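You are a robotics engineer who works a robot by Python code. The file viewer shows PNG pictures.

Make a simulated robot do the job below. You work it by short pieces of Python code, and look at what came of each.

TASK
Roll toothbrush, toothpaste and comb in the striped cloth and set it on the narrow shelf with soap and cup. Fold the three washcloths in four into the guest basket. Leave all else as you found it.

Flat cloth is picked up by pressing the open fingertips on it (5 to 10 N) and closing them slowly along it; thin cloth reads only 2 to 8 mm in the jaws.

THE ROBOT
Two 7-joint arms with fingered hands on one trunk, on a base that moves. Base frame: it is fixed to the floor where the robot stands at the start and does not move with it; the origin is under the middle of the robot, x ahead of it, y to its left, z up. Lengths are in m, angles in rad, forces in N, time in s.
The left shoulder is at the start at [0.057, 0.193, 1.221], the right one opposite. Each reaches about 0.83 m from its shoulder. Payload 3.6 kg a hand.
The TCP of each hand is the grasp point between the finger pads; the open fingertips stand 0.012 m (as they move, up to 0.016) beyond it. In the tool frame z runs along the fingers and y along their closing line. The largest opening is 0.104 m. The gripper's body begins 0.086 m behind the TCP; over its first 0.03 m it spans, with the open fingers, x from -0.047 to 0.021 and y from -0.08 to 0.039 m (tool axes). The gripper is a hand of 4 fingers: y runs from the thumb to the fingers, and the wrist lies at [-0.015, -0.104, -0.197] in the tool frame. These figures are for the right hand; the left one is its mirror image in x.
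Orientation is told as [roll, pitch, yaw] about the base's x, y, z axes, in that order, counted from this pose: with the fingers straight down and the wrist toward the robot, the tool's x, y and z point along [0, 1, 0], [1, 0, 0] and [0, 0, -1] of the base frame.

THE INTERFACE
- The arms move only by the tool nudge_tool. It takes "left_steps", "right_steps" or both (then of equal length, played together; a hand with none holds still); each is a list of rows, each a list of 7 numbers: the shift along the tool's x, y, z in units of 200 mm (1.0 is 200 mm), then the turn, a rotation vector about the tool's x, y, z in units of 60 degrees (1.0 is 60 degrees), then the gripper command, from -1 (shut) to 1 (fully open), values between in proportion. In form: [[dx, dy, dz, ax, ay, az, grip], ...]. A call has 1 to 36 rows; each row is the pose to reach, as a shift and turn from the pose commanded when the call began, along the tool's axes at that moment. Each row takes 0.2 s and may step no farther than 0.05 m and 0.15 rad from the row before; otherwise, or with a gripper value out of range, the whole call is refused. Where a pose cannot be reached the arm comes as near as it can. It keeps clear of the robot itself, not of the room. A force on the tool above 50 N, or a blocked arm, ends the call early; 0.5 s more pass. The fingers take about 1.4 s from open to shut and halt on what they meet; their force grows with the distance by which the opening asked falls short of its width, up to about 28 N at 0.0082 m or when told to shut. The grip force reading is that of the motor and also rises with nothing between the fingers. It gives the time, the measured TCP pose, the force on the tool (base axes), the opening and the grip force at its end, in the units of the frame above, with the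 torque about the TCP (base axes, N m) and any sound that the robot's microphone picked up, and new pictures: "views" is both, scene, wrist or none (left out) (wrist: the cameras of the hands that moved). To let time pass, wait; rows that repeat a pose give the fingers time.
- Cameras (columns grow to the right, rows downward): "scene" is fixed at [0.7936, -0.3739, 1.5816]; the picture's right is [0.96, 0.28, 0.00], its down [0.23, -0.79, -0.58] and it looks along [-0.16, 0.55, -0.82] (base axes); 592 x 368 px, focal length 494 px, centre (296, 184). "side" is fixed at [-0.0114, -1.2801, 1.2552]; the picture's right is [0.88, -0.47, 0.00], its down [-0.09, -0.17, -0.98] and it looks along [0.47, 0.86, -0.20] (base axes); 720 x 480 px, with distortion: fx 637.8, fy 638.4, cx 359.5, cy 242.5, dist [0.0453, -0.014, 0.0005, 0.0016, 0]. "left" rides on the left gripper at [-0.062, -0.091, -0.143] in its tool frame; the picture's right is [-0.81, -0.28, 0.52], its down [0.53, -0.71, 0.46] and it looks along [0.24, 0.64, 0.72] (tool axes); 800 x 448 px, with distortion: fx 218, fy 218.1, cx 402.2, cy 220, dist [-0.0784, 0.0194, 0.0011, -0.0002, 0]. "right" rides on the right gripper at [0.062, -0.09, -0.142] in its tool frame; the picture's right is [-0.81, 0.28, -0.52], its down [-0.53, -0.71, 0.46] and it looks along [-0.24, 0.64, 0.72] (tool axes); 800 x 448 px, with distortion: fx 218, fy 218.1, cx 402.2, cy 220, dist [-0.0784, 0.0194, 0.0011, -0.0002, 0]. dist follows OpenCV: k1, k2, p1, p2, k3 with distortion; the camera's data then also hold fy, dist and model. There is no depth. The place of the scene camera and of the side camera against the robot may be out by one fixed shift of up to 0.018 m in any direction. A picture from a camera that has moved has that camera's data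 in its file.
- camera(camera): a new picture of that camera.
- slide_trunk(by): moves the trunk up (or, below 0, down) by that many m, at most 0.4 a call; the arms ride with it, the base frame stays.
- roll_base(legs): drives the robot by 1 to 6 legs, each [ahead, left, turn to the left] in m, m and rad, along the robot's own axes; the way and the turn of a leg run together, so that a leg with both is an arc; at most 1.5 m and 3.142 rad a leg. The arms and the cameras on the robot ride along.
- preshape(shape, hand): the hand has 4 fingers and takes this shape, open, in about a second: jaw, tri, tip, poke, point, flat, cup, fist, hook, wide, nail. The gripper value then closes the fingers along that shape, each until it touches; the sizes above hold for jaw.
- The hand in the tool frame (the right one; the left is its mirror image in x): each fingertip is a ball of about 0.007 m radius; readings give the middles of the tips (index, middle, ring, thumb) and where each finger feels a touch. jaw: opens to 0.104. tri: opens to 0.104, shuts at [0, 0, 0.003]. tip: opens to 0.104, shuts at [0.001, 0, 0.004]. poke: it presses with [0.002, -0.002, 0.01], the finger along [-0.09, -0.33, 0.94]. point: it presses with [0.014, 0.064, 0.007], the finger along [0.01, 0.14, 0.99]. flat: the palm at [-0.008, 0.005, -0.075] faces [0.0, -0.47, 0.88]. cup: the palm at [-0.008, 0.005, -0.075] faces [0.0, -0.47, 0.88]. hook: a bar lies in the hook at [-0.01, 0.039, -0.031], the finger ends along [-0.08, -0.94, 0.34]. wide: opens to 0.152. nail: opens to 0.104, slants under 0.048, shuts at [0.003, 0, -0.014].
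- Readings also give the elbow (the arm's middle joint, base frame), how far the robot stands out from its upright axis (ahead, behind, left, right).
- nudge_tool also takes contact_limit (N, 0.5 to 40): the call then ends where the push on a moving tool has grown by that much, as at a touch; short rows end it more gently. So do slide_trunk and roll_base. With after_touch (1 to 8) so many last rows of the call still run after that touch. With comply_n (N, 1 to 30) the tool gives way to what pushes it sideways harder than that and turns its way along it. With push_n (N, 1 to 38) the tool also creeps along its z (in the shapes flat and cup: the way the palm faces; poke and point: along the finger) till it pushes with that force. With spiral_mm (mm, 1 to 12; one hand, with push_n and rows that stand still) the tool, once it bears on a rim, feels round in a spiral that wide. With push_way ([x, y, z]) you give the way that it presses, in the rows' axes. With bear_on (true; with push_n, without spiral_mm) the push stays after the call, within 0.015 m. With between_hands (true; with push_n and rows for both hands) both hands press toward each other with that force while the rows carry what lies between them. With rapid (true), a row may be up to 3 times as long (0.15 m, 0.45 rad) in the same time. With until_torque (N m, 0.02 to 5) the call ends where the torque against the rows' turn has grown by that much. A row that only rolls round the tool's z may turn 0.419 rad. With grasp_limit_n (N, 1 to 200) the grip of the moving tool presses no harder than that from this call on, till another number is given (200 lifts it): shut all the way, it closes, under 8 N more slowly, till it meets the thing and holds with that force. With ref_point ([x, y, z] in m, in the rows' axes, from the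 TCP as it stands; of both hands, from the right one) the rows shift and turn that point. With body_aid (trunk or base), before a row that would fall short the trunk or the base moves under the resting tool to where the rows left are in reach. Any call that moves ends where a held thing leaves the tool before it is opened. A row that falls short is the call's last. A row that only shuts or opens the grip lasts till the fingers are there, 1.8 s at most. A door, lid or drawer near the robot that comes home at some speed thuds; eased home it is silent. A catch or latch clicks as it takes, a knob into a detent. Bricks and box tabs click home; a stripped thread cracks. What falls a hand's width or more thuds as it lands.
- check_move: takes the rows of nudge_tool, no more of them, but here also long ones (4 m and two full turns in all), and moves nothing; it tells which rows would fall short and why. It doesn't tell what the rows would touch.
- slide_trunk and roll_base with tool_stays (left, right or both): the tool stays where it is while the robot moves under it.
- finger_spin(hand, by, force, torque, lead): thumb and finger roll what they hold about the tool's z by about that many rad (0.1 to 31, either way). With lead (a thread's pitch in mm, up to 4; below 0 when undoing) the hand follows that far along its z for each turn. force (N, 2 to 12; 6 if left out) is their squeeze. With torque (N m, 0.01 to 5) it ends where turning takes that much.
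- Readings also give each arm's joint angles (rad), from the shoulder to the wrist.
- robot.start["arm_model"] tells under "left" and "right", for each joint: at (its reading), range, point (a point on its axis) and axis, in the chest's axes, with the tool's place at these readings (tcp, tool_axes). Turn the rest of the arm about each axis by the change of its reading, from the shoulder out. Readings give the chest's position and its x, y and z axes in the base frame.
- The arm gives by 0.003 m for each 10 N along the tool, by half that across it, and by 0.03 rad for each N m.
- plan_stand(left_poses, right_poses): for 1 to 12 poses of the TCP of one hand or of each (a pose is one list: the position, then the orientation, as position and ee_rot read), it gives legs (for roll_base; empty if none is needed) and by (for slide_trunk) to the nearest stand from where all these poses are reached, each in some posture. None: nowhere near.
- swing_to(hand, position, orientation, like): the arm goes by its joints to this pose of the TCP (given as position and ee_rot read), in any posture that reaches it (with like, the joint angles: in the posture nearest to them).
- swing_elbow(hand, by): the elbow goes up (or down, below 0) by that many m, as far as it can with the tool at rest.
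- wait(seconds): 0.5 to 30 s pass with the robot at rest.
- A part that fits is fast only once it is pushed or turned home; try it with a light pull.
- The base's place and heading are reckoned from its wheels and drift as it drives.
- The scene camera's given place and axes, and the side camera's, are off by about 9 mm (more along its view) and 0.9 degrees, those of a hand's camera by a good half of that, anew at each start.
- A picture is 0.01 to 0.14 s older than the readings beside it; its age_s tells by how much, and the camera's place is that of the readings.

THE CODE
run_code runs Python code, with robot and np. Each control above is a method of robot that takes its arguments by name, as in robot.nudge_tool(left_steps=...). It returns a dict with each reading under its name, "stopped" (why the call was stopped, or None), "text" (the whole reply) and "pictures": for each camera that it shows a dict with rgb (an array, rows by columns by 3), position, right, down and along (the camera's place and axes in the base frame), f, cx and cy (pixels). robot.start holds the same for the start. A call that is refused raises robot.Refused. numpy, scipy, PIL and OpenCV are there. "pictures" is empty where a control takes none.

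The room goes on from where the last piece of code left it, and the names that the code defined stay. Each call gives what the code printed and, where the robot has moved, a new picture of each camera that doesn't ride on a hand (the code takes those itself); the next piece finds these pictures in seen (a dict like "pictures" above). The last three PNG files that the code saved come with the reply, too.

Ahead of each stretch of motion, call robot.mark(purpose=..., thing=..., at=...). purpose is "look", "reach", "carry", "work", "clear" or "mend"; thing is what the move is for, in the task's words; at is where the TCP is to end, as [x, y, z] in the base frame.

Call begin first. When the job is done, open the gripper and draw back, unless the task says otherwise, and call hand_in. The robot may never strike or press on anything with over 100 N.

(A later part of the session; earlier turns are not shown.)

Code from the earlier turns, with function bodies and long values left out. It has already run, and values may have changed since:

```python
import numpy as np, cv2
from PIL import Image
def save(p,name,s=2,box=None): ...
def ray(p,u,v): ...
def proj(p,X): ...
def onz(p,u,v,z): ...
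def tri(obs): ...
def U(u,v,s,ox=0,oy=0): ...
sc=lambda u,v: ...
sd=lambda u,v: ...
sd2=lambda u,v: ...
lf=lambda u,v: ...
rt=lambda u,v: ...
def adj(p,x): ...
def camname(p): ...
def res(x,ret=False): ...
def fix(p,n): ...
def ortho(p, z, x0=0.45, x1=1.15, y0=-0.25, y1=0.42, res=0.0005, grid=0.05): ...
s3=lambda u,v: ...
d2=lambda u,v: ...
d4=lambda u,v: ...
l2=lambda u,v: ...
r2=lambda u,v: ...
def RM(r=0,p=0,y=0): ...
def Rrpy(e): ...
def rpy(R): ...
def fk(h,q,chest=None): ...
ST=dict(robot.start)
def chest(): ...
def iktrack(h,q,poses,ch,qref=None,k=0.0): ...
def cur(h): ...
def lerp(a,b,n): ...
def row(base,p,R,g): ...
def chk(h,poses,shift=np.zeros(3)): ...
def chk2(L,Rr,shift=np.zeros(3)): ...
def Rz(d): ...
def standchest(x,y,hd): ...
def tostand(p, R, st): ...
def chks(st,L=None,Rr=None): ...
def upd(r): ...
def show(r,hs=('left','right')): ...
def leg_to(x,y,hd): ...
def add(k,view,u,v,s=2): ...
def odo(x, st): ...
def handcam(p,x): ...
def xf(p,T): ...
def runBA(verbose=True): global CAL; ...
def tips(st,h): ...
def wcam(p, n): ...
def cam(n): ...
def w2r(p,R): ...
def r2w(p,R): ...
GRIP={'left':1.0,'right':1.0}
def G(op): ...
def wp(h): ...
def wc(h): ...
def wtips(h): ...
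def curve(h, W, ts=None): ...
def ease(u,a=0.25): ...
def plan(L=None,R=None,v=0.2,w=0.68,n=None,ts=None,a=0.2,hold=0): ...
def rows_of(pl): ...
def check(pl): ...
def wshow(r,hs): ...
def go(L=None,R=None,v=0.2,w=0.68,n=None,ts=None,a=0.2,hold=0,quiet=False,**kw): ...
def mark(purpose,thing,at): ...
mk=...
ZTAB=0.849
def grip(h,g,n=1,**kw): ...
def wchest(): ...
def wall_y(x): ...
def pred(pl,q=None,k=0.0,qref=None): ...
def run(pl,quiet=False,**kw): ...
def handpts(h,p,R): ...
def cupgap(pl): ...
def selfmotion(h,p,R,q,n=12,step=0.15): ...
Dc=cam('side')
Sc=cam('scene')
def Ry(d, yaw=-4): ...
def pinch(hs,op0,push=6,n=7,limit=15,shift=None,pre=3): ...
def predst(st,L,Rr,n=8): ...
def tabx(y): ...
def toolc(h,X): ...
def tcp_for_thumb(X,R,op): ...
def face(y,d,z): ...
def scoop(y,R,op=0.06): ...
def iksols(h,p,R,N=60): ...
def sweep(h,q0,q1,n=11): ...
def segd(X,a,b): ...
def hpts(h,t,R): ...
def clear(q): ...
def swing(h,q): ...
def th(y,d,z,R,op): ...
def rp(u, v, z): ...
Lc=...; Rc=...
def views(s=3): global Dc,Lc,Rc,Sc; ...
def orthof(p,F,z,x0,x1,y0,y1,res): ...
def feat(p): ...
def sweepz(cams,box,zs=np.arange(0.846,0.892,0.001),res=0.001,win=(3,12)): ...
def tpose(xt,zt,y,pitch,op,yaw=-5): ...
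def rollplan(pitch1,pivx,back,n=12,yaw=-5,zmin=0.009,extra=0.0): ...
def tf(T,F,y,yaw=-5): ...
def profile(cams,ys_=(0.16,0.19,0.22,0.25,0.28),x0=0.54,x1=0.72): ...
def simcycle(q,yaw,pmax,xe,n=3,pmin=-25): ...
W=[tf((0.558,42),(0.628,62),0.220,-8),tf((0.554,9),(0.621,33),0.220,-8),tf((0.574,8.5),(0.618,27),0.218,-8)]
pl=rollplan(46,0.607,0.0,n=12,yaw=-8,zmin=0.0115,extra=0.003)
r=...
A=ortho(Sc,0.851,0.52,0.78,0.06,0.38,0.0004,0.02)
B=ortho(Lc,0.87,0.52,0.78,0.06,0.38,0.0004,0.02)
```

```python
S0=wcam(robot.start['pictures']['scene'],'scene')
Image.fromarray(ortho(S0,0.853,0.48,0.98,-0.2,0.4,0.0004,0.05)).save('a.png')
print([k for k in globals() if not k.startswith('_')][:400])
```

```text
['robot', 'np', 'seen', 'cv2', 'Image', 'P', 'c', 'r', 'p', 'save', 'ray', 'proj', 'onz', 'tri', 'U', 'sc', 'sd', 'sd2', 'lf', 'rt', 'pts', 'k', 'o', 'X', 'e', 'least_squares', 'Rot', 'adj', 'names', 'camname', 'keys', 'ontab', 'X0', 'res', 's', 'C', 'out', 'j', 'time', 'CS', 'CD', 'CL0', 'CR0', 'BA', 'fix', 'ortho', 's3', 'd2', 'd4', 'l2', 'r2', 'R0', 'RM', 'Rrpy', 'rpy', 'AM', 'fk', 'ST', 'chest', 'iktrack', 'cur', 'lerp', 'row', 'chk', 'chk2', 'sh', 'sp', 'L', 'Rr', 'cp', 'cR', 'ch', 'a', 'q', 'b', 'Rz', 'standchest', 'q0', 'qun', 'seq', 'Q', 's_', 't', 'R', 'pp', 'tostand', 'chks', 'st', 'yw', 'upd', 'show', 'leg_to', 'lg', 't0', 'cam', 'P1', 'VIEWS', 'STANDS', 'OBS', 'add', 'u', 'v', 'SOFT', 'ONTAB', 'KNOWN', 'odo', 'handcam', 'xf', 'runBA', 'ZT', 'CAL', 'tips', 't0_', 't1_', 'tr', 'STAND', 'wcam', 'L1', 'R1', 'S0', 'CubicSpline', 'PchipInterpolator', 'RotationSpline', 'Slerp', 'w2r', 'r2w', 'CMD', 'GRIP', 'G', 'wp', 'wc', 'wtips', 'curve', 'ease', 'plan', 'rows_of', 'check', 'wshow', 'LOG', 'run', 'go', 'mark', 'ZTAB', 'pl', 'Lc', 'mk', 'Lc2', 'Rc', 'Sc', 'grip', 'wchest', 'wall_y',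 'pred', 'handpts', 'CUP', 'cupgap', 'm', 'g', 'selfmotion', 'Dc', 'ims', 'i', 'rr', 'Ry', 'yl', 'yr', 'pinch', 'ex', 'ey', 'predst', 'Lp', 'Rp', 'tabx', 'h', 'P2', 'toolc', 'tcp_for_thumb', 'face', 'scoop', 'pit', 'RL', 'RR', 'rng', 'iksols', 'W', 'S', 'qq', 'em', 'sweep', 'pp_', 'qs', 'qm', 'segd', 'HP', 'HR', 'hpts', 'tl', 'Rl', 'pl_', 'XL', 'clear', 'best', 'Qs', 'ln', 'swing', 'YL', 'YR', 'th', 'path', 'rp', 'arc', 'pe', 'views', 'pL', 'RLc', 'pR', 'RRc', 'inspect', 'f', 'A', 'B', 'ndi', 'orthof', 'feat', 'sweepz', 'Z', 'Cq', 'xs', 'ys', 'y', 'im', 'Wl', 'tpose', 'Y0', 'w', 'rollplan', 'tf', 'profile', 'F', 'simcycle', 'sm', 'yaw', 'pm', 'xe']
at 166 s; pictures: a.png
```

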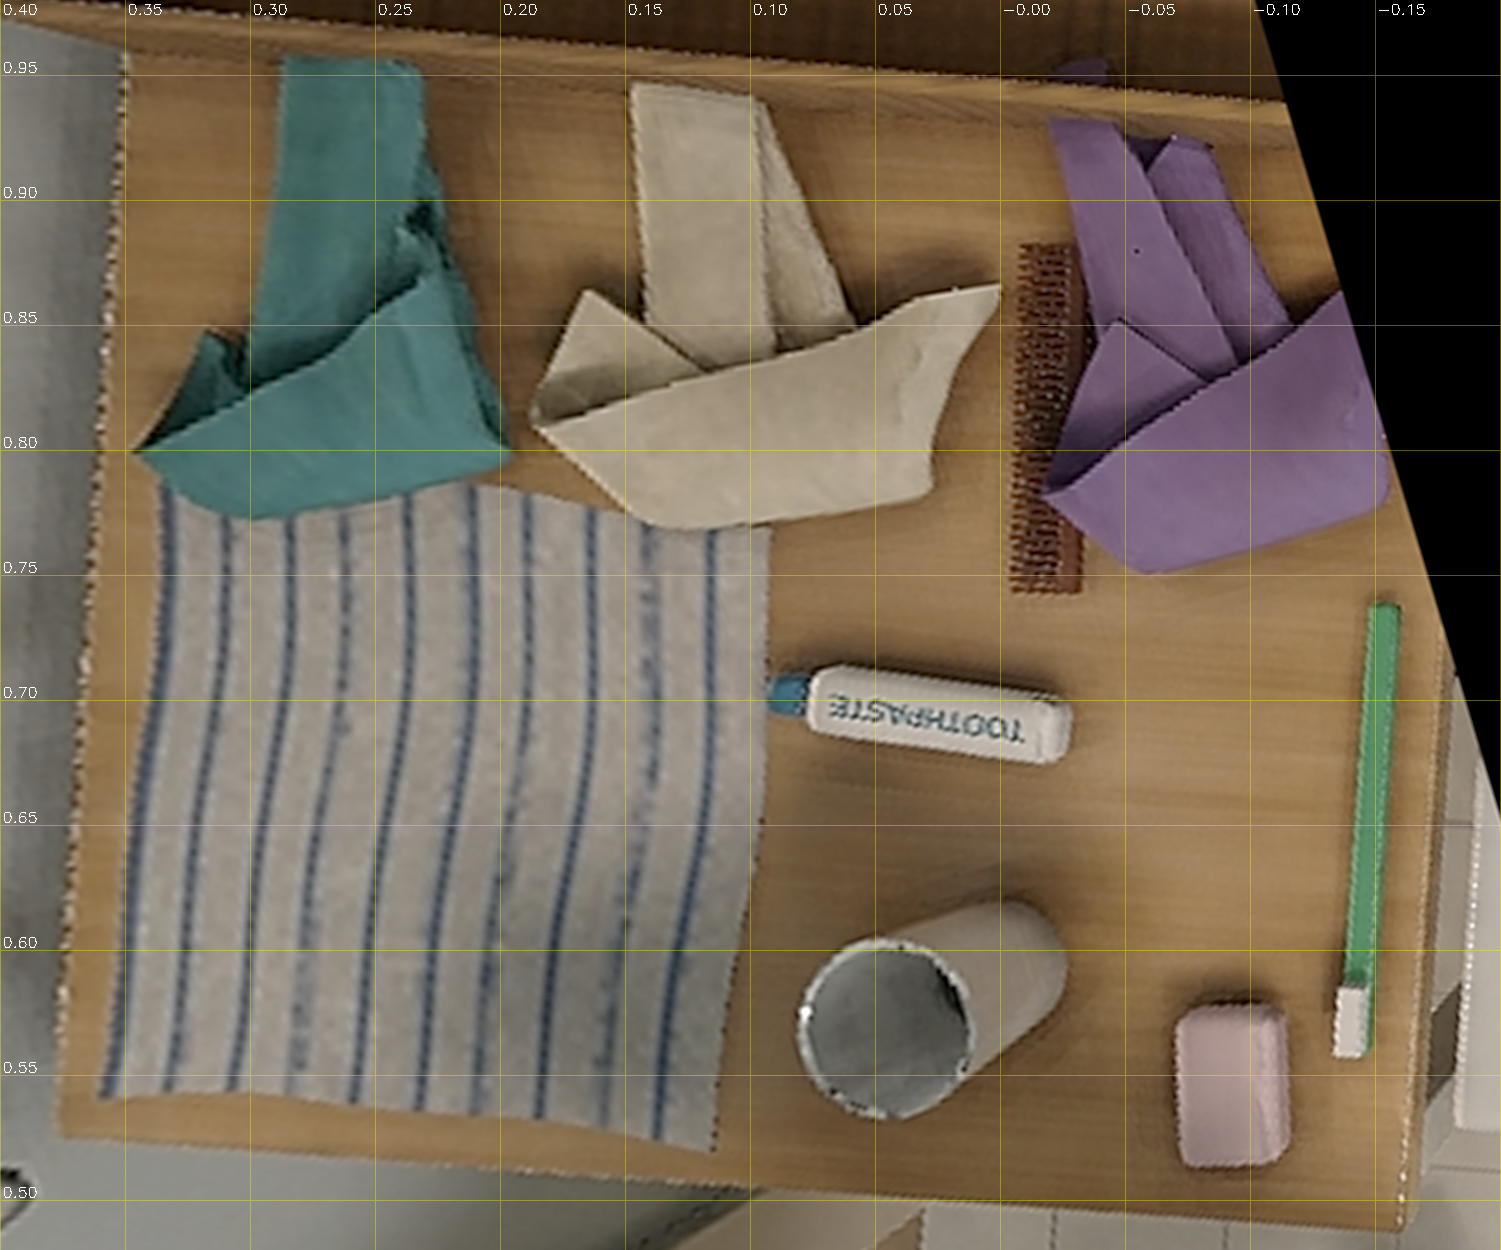

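```python
W=[tf((0.613,39.5),(0.650,13),0.210,-6),tf((0.622,36),(0.672,13),0.210,-5),tf((0.625,47),(0.690,32),0.210,-4),tf((0.595,56),(0.678,68),0.212,-4)]
GRIP['left']=G(0.019)
pl=plan(L=W,v=0.12,ts=[0.22,0.45,0.7,1.0]); pred(pl)
if check(pl):
    mark('work','striped cloth',W[-1][0]); r=run(pl)
views()
```

```text
left end q [ 0.91  0.49 -0.49  1.86  0.46 -1.28  0.33] err 0.0001 elbow end [0.253 0.325 0.987] min wall gap elbow 0.009 wrist 0.089 min elbow z 0.987
check 12 rows: every row is in reach
t 169.2 stopped: None
  l [0.6368 0.2102 0.9128] rpy [-0.2 -8.5 -3.8] F [0.2, -0.1, -0.2] op 0.0686 gf 0.1 elb [0.252 0.335 0.994] q [ 0.92  0.53 -0.54  1.86  0.48 -1.24  0.38]
  | left joints allow a turn about the tool's z of: [3.142, -2.094]
at 169 s; pictures: scene, side, a.png, b.png, c.png
```

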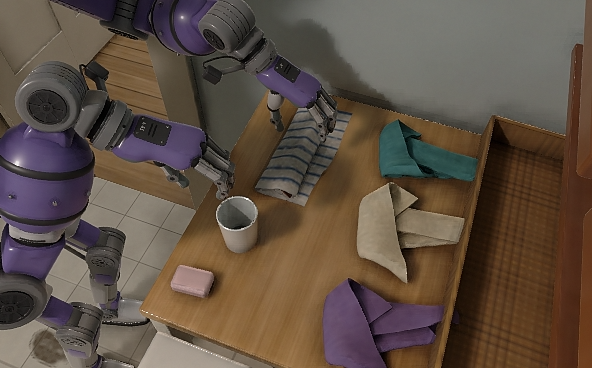

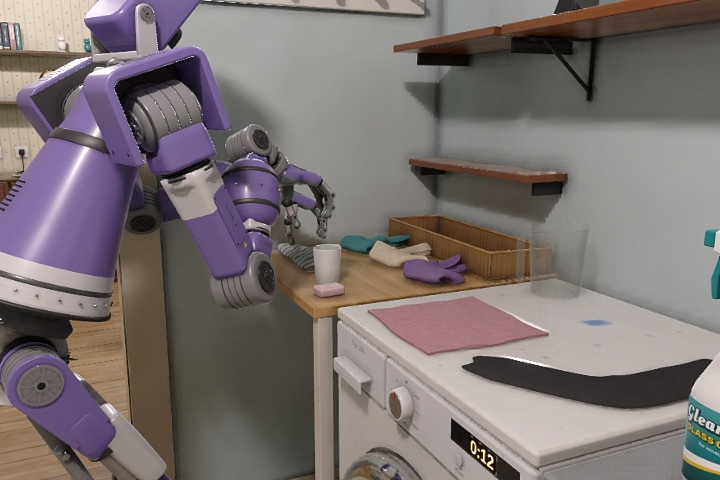

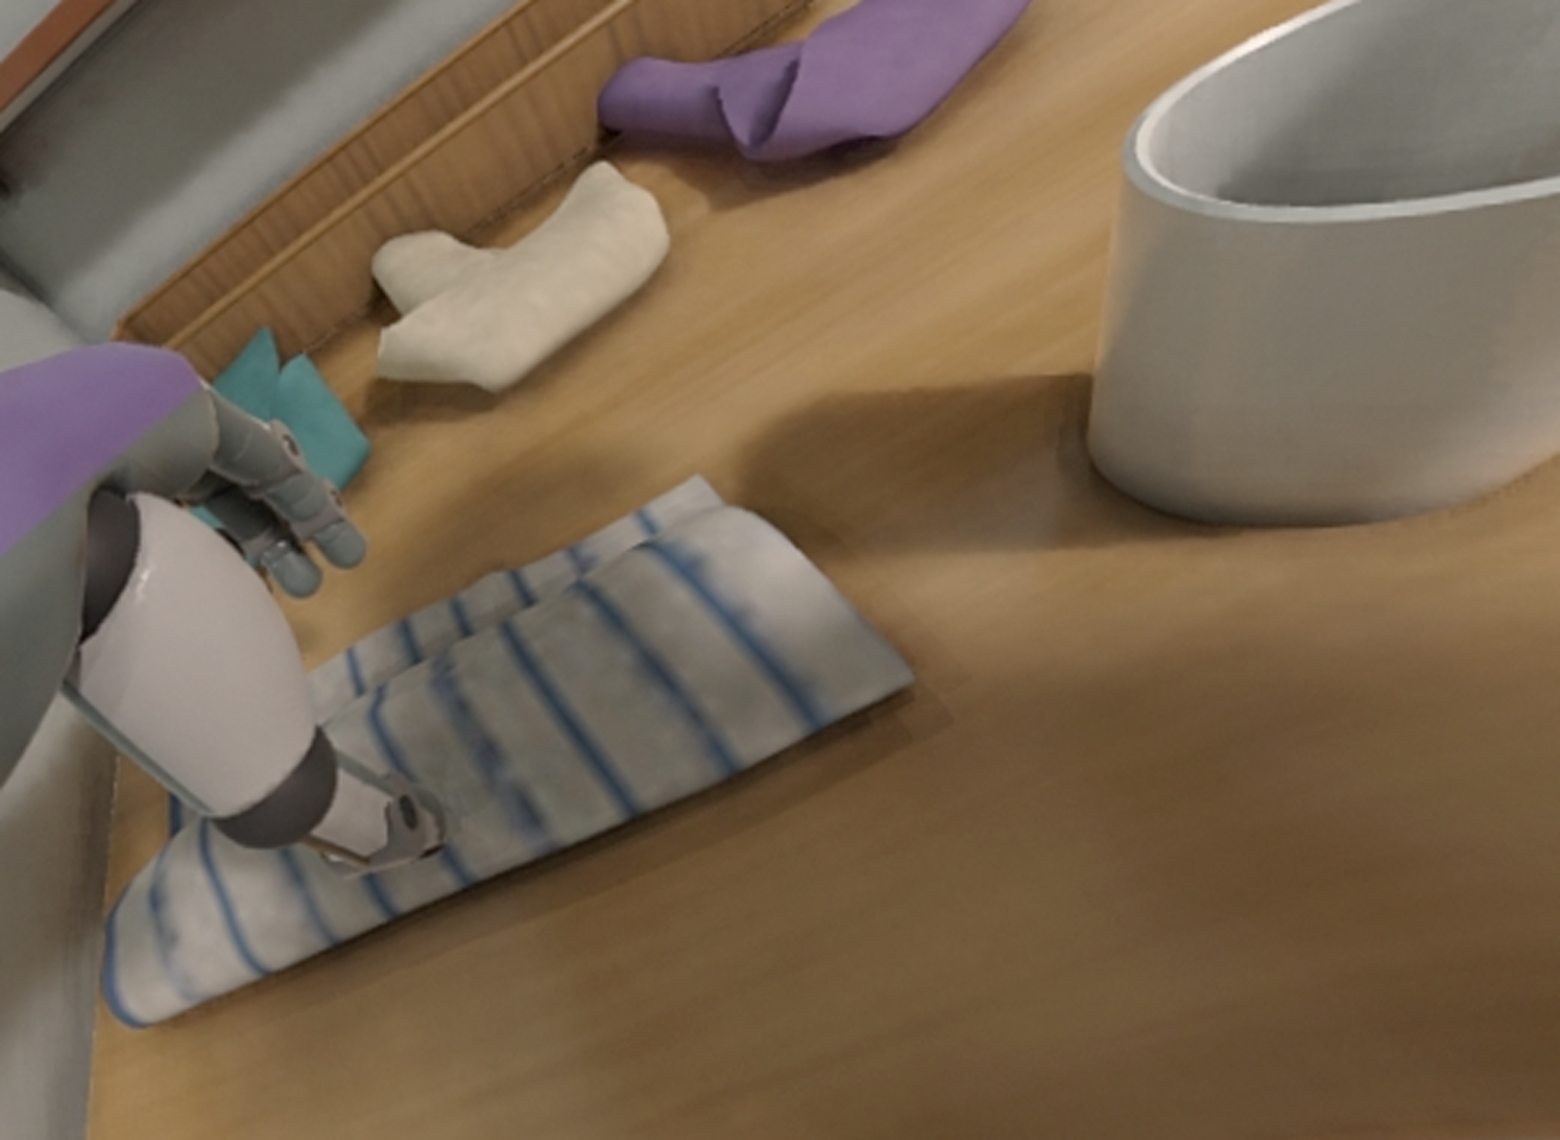

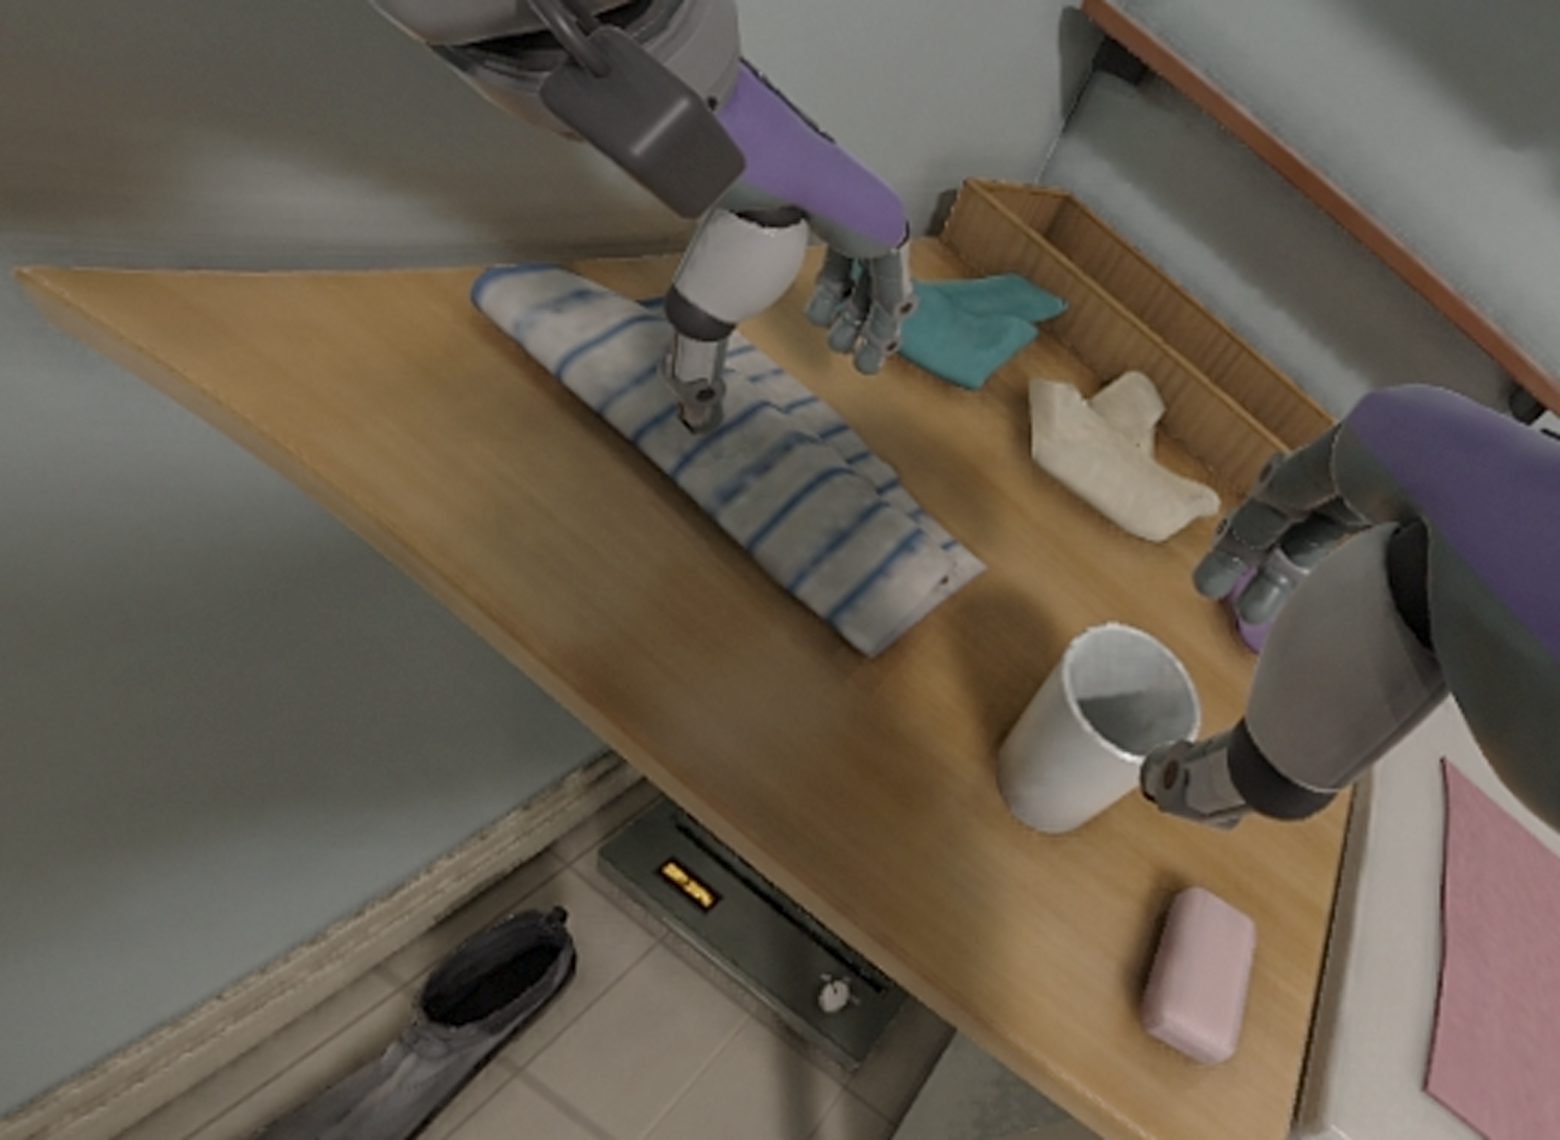

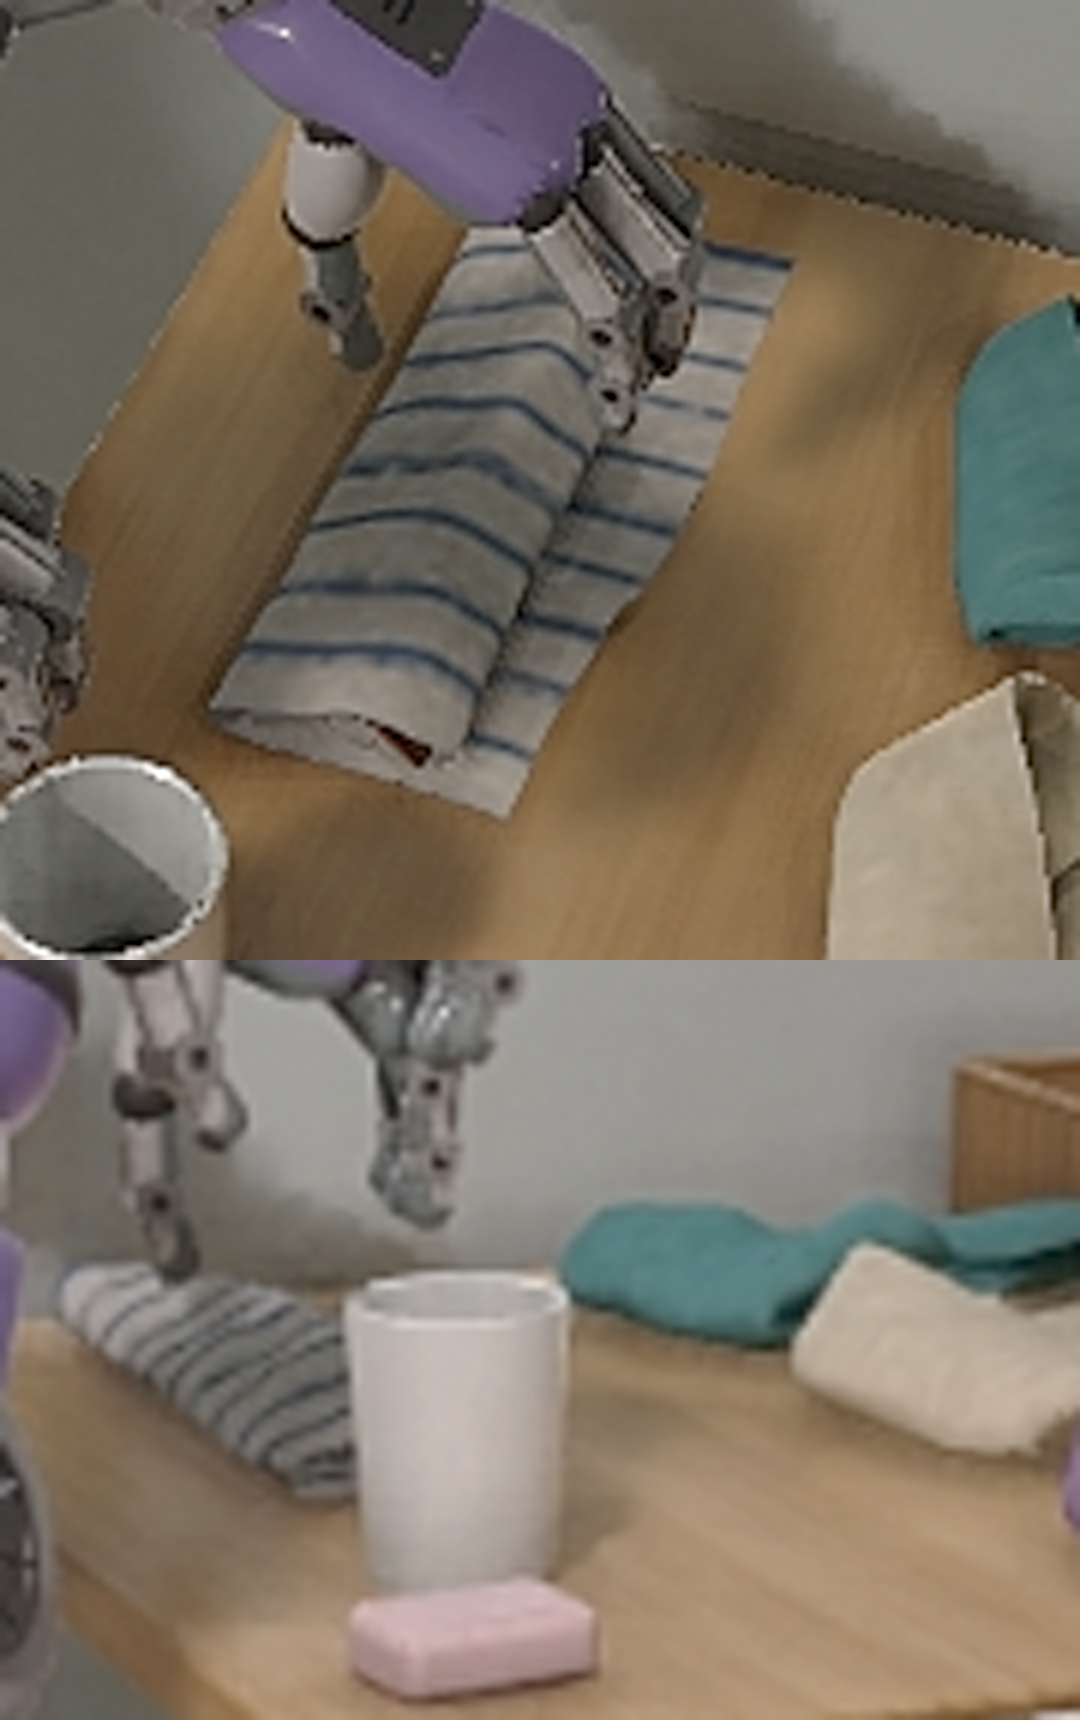

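```python
A=cv2.resize(Sc['rgb'][165:215,245:315],None,fx=14,fy=14,interpolation=cv2.INTER_CUBIC); B=cv2.resize(Rc['rgb'][215:265,270:340],None,fx=14,fy=14,interpolation=cv2.INTER_CUBIC)
Image.fromarray((255*(np.hstack([A,B])/255.)**0.75).astype('u1')).save('c.png')
print('comb corner',tri([(Rc,*U(945,580,3,0,40)),(Sc,*U(422,762,6,220,70))]))
Image.fromarray(profile([Sc,Lc,Rc],ys_=(0.13,0.16,0.19,0.22,0.25,0.28),x0=0.57,x1=0.75)).save('a.png')
A=ortho(Sc,0.851,0.52,0.78,0.06,0.38,0.0004,0.02); B=ortho(Lc,0.865,0.52,0.78,0.06,0.38,0.0004,0.02)
Image.fromarray(np.hstack([A,B])).save('b.png')
```

```text
comb corner (array([0.64765019, 0.10377984, 0.85406868]), [0.5, 0.5])
0.13 574:-2? 580:10? 586:10 592:13 598:16 604:17 610:19 616:21 622:23 628:25 634:26 640:26 646:23 652:18? 658:47? 664:44? 670:4? 676:2 682:25? 688:24? 694:13?
0.16 574:8? 580:9? 586:8? 592:13 598:17 604:19 610:22 616:24? 622:27? 628:27 634:28 640:27? 646:24? 652:19? 658:14? 664:33? 670:5? 676:2 682:2 688:4? 694:5?
0.19 574:18? 580:-3? 586:10? 592:10 598:16 604:18 610:21? 616:24 622:25 628:28 634:29 640:30 646:27 652:23? 658:17? 664:12? 670:8? 676:3 682:0 688:1 694:-1?
0.22 574:20? 580:-1? 586:3? 592:10 598:13 604:16 610:12? 616:23? 622:20? 628:27 634:29 640:31 646:30 652:27 658:22? 664:16? 670:10? 676:5? 682:0 688:-1 694:1
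0.25 574:9? 580:34? 586:47? 592:31? 598:10 604:13 610:13 616:15? 622:14? 628:10? 634:32? 640:30? 646:25? 652:14? 658:24? 664:18? 670:13? 676:5? 682:0? 688:-3? 694:-3?
0.28 574:33? 580:23? 586:9? 592:40? 598:10? 604:13 610:18? 616:19 622:19 628:20? 634:21? 640:16? 646:8? 652:22? 658:20? 664:47? 670:45? 676:39? 682:-2? 688:28? 694:24?
at 169 s; pictures: c.png, a.png, b.png
```

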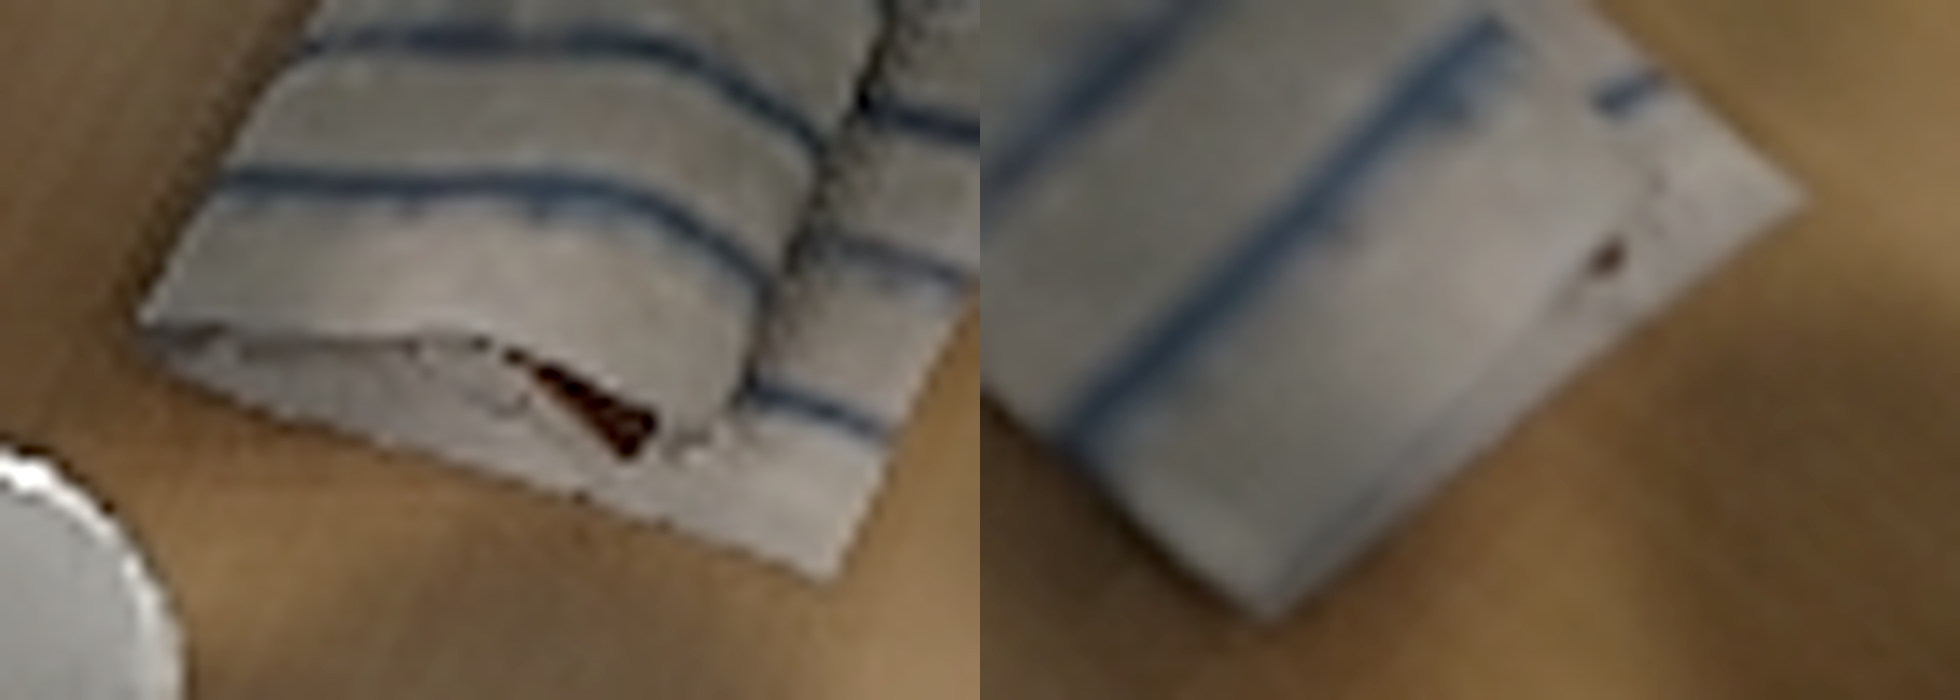

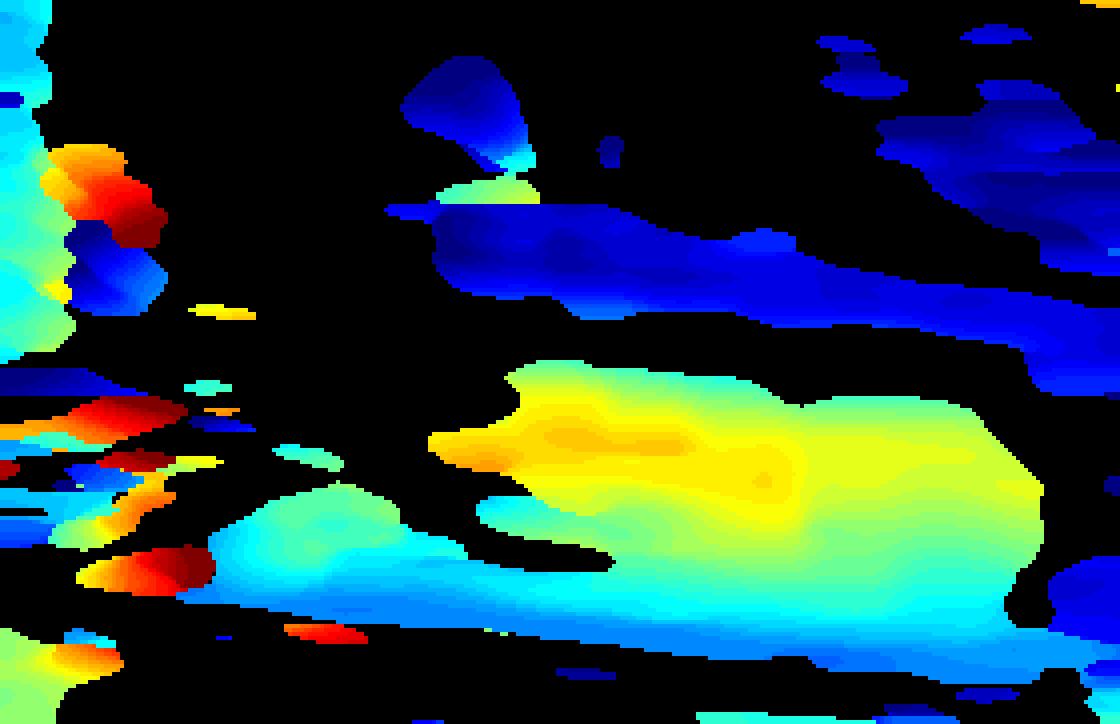

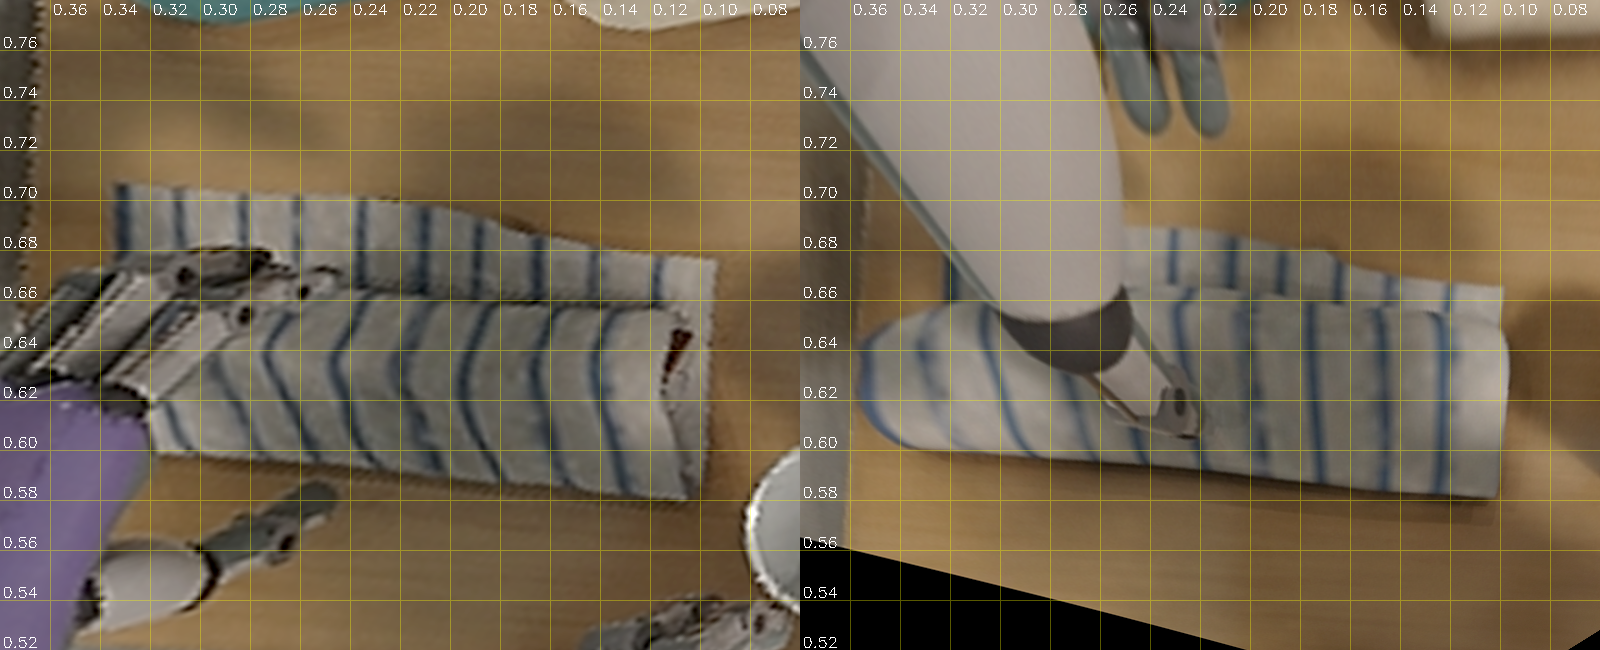

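```python
yy=0.208
W=[tf((0.580,36),(0.662,50),yy,-6),tf((0.578,12.5),(0.658,28),yy,-6),tf((0.600,12.5),(0.655,26),yy-0.002,-6),
   tf((0.594,20),(0.655,26),yy-0.002,-6),tf((0.600,35),(0.655,26),yy-0.002,-6),tf((0.606,29),(0.655,26),yy-0.002,-6),tf((0.601,13.5),(0.654,25.5),yy-0.002,-6)]
for w in W: print(w[0].round(4),np.degrees(rpy(w[1])).round(1),round((w[2]+1)*0.052,3))
mark('reach','striped cloth',W[-1][0])
r=upd(robot.swing_elbow(hand='left',by=-0.049)); wshow(r,['left'])
pl=plan(L=W,n=20,ts=np.array([3,6,10,12,15,16.5,20])/20,a=0.05); pred(pl)
if check(pl):
    r=run(pl,grasp_limit_n=3.5); print(wtips('left').round(4))
views()
```

```text
[0.6203 0.2038 0.895 ] [-0.  -9.7 -6. ] 0.068
[0.6172 0.2039 0.8722] [  0. -11.  -6.] 0.066
[0.6266 0.2032 0.8712] [ -0.  -13.8  -6. ] 0.041
[0.624  0.2028 0.875 ] [-0.  -5.6 -6. ] 0.046
[0.6278 0.2031 0.8825] [ 0.   9.3 -6. ] 0.04
[0.6305 0.2034 0.8795] [ 0.   3.5 -6. ] 0.033
[0.6267 0.2033 0.8714] [  0.  -12.8  -6. ] 0.039
t 170.4 stopped: None
  l [0.6354 0.2103 0.9101] rpy [-0.1 -8.3 -4. ] F [0.5, 0.0, 0.1] op 0.0687 gf 0.0 elb [0.252 0.254 0.951] q [ 0.79  0.23 -0.22  1.86  0.32 -1.39  0.04]
left end q [ 0.66  0.24 -0.21  1.86  0.33 -1.17 -0.01] err 0.0002 elbow end [0.215 0.248 0.934] min wall gap elbow 0.082 wrist 0.089 min elbow z 0.933
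check 20 rows: every row is in reach
t 174.8 stopped: None
  l [0.6263 0.202  0.8788] rpy [ -0.1 -13.   -6. ] F [-0.3, -0.3, 13.0] op 0.0377 gf 0.0 elb [0.216 0.254 0.936] q [ 0.67  0.26 -0.23  1.87  0.34 -1.18  0.02]
  | left_touch: [-, -, -, [-0.0041, -0.0236, 0.0114]]
  | left joints allow a turn about the tool's z of: [3.316, -1.396]
[[0.6512 0.1924 0.8806]
 [0.6534 0.2099 0.8808]
 [0.6557 0.2274 0.8845]
 [0.6056 0.2037 0.8719]]
at 175 s; pictures: scene, side, a.png, b.png, c.png
```

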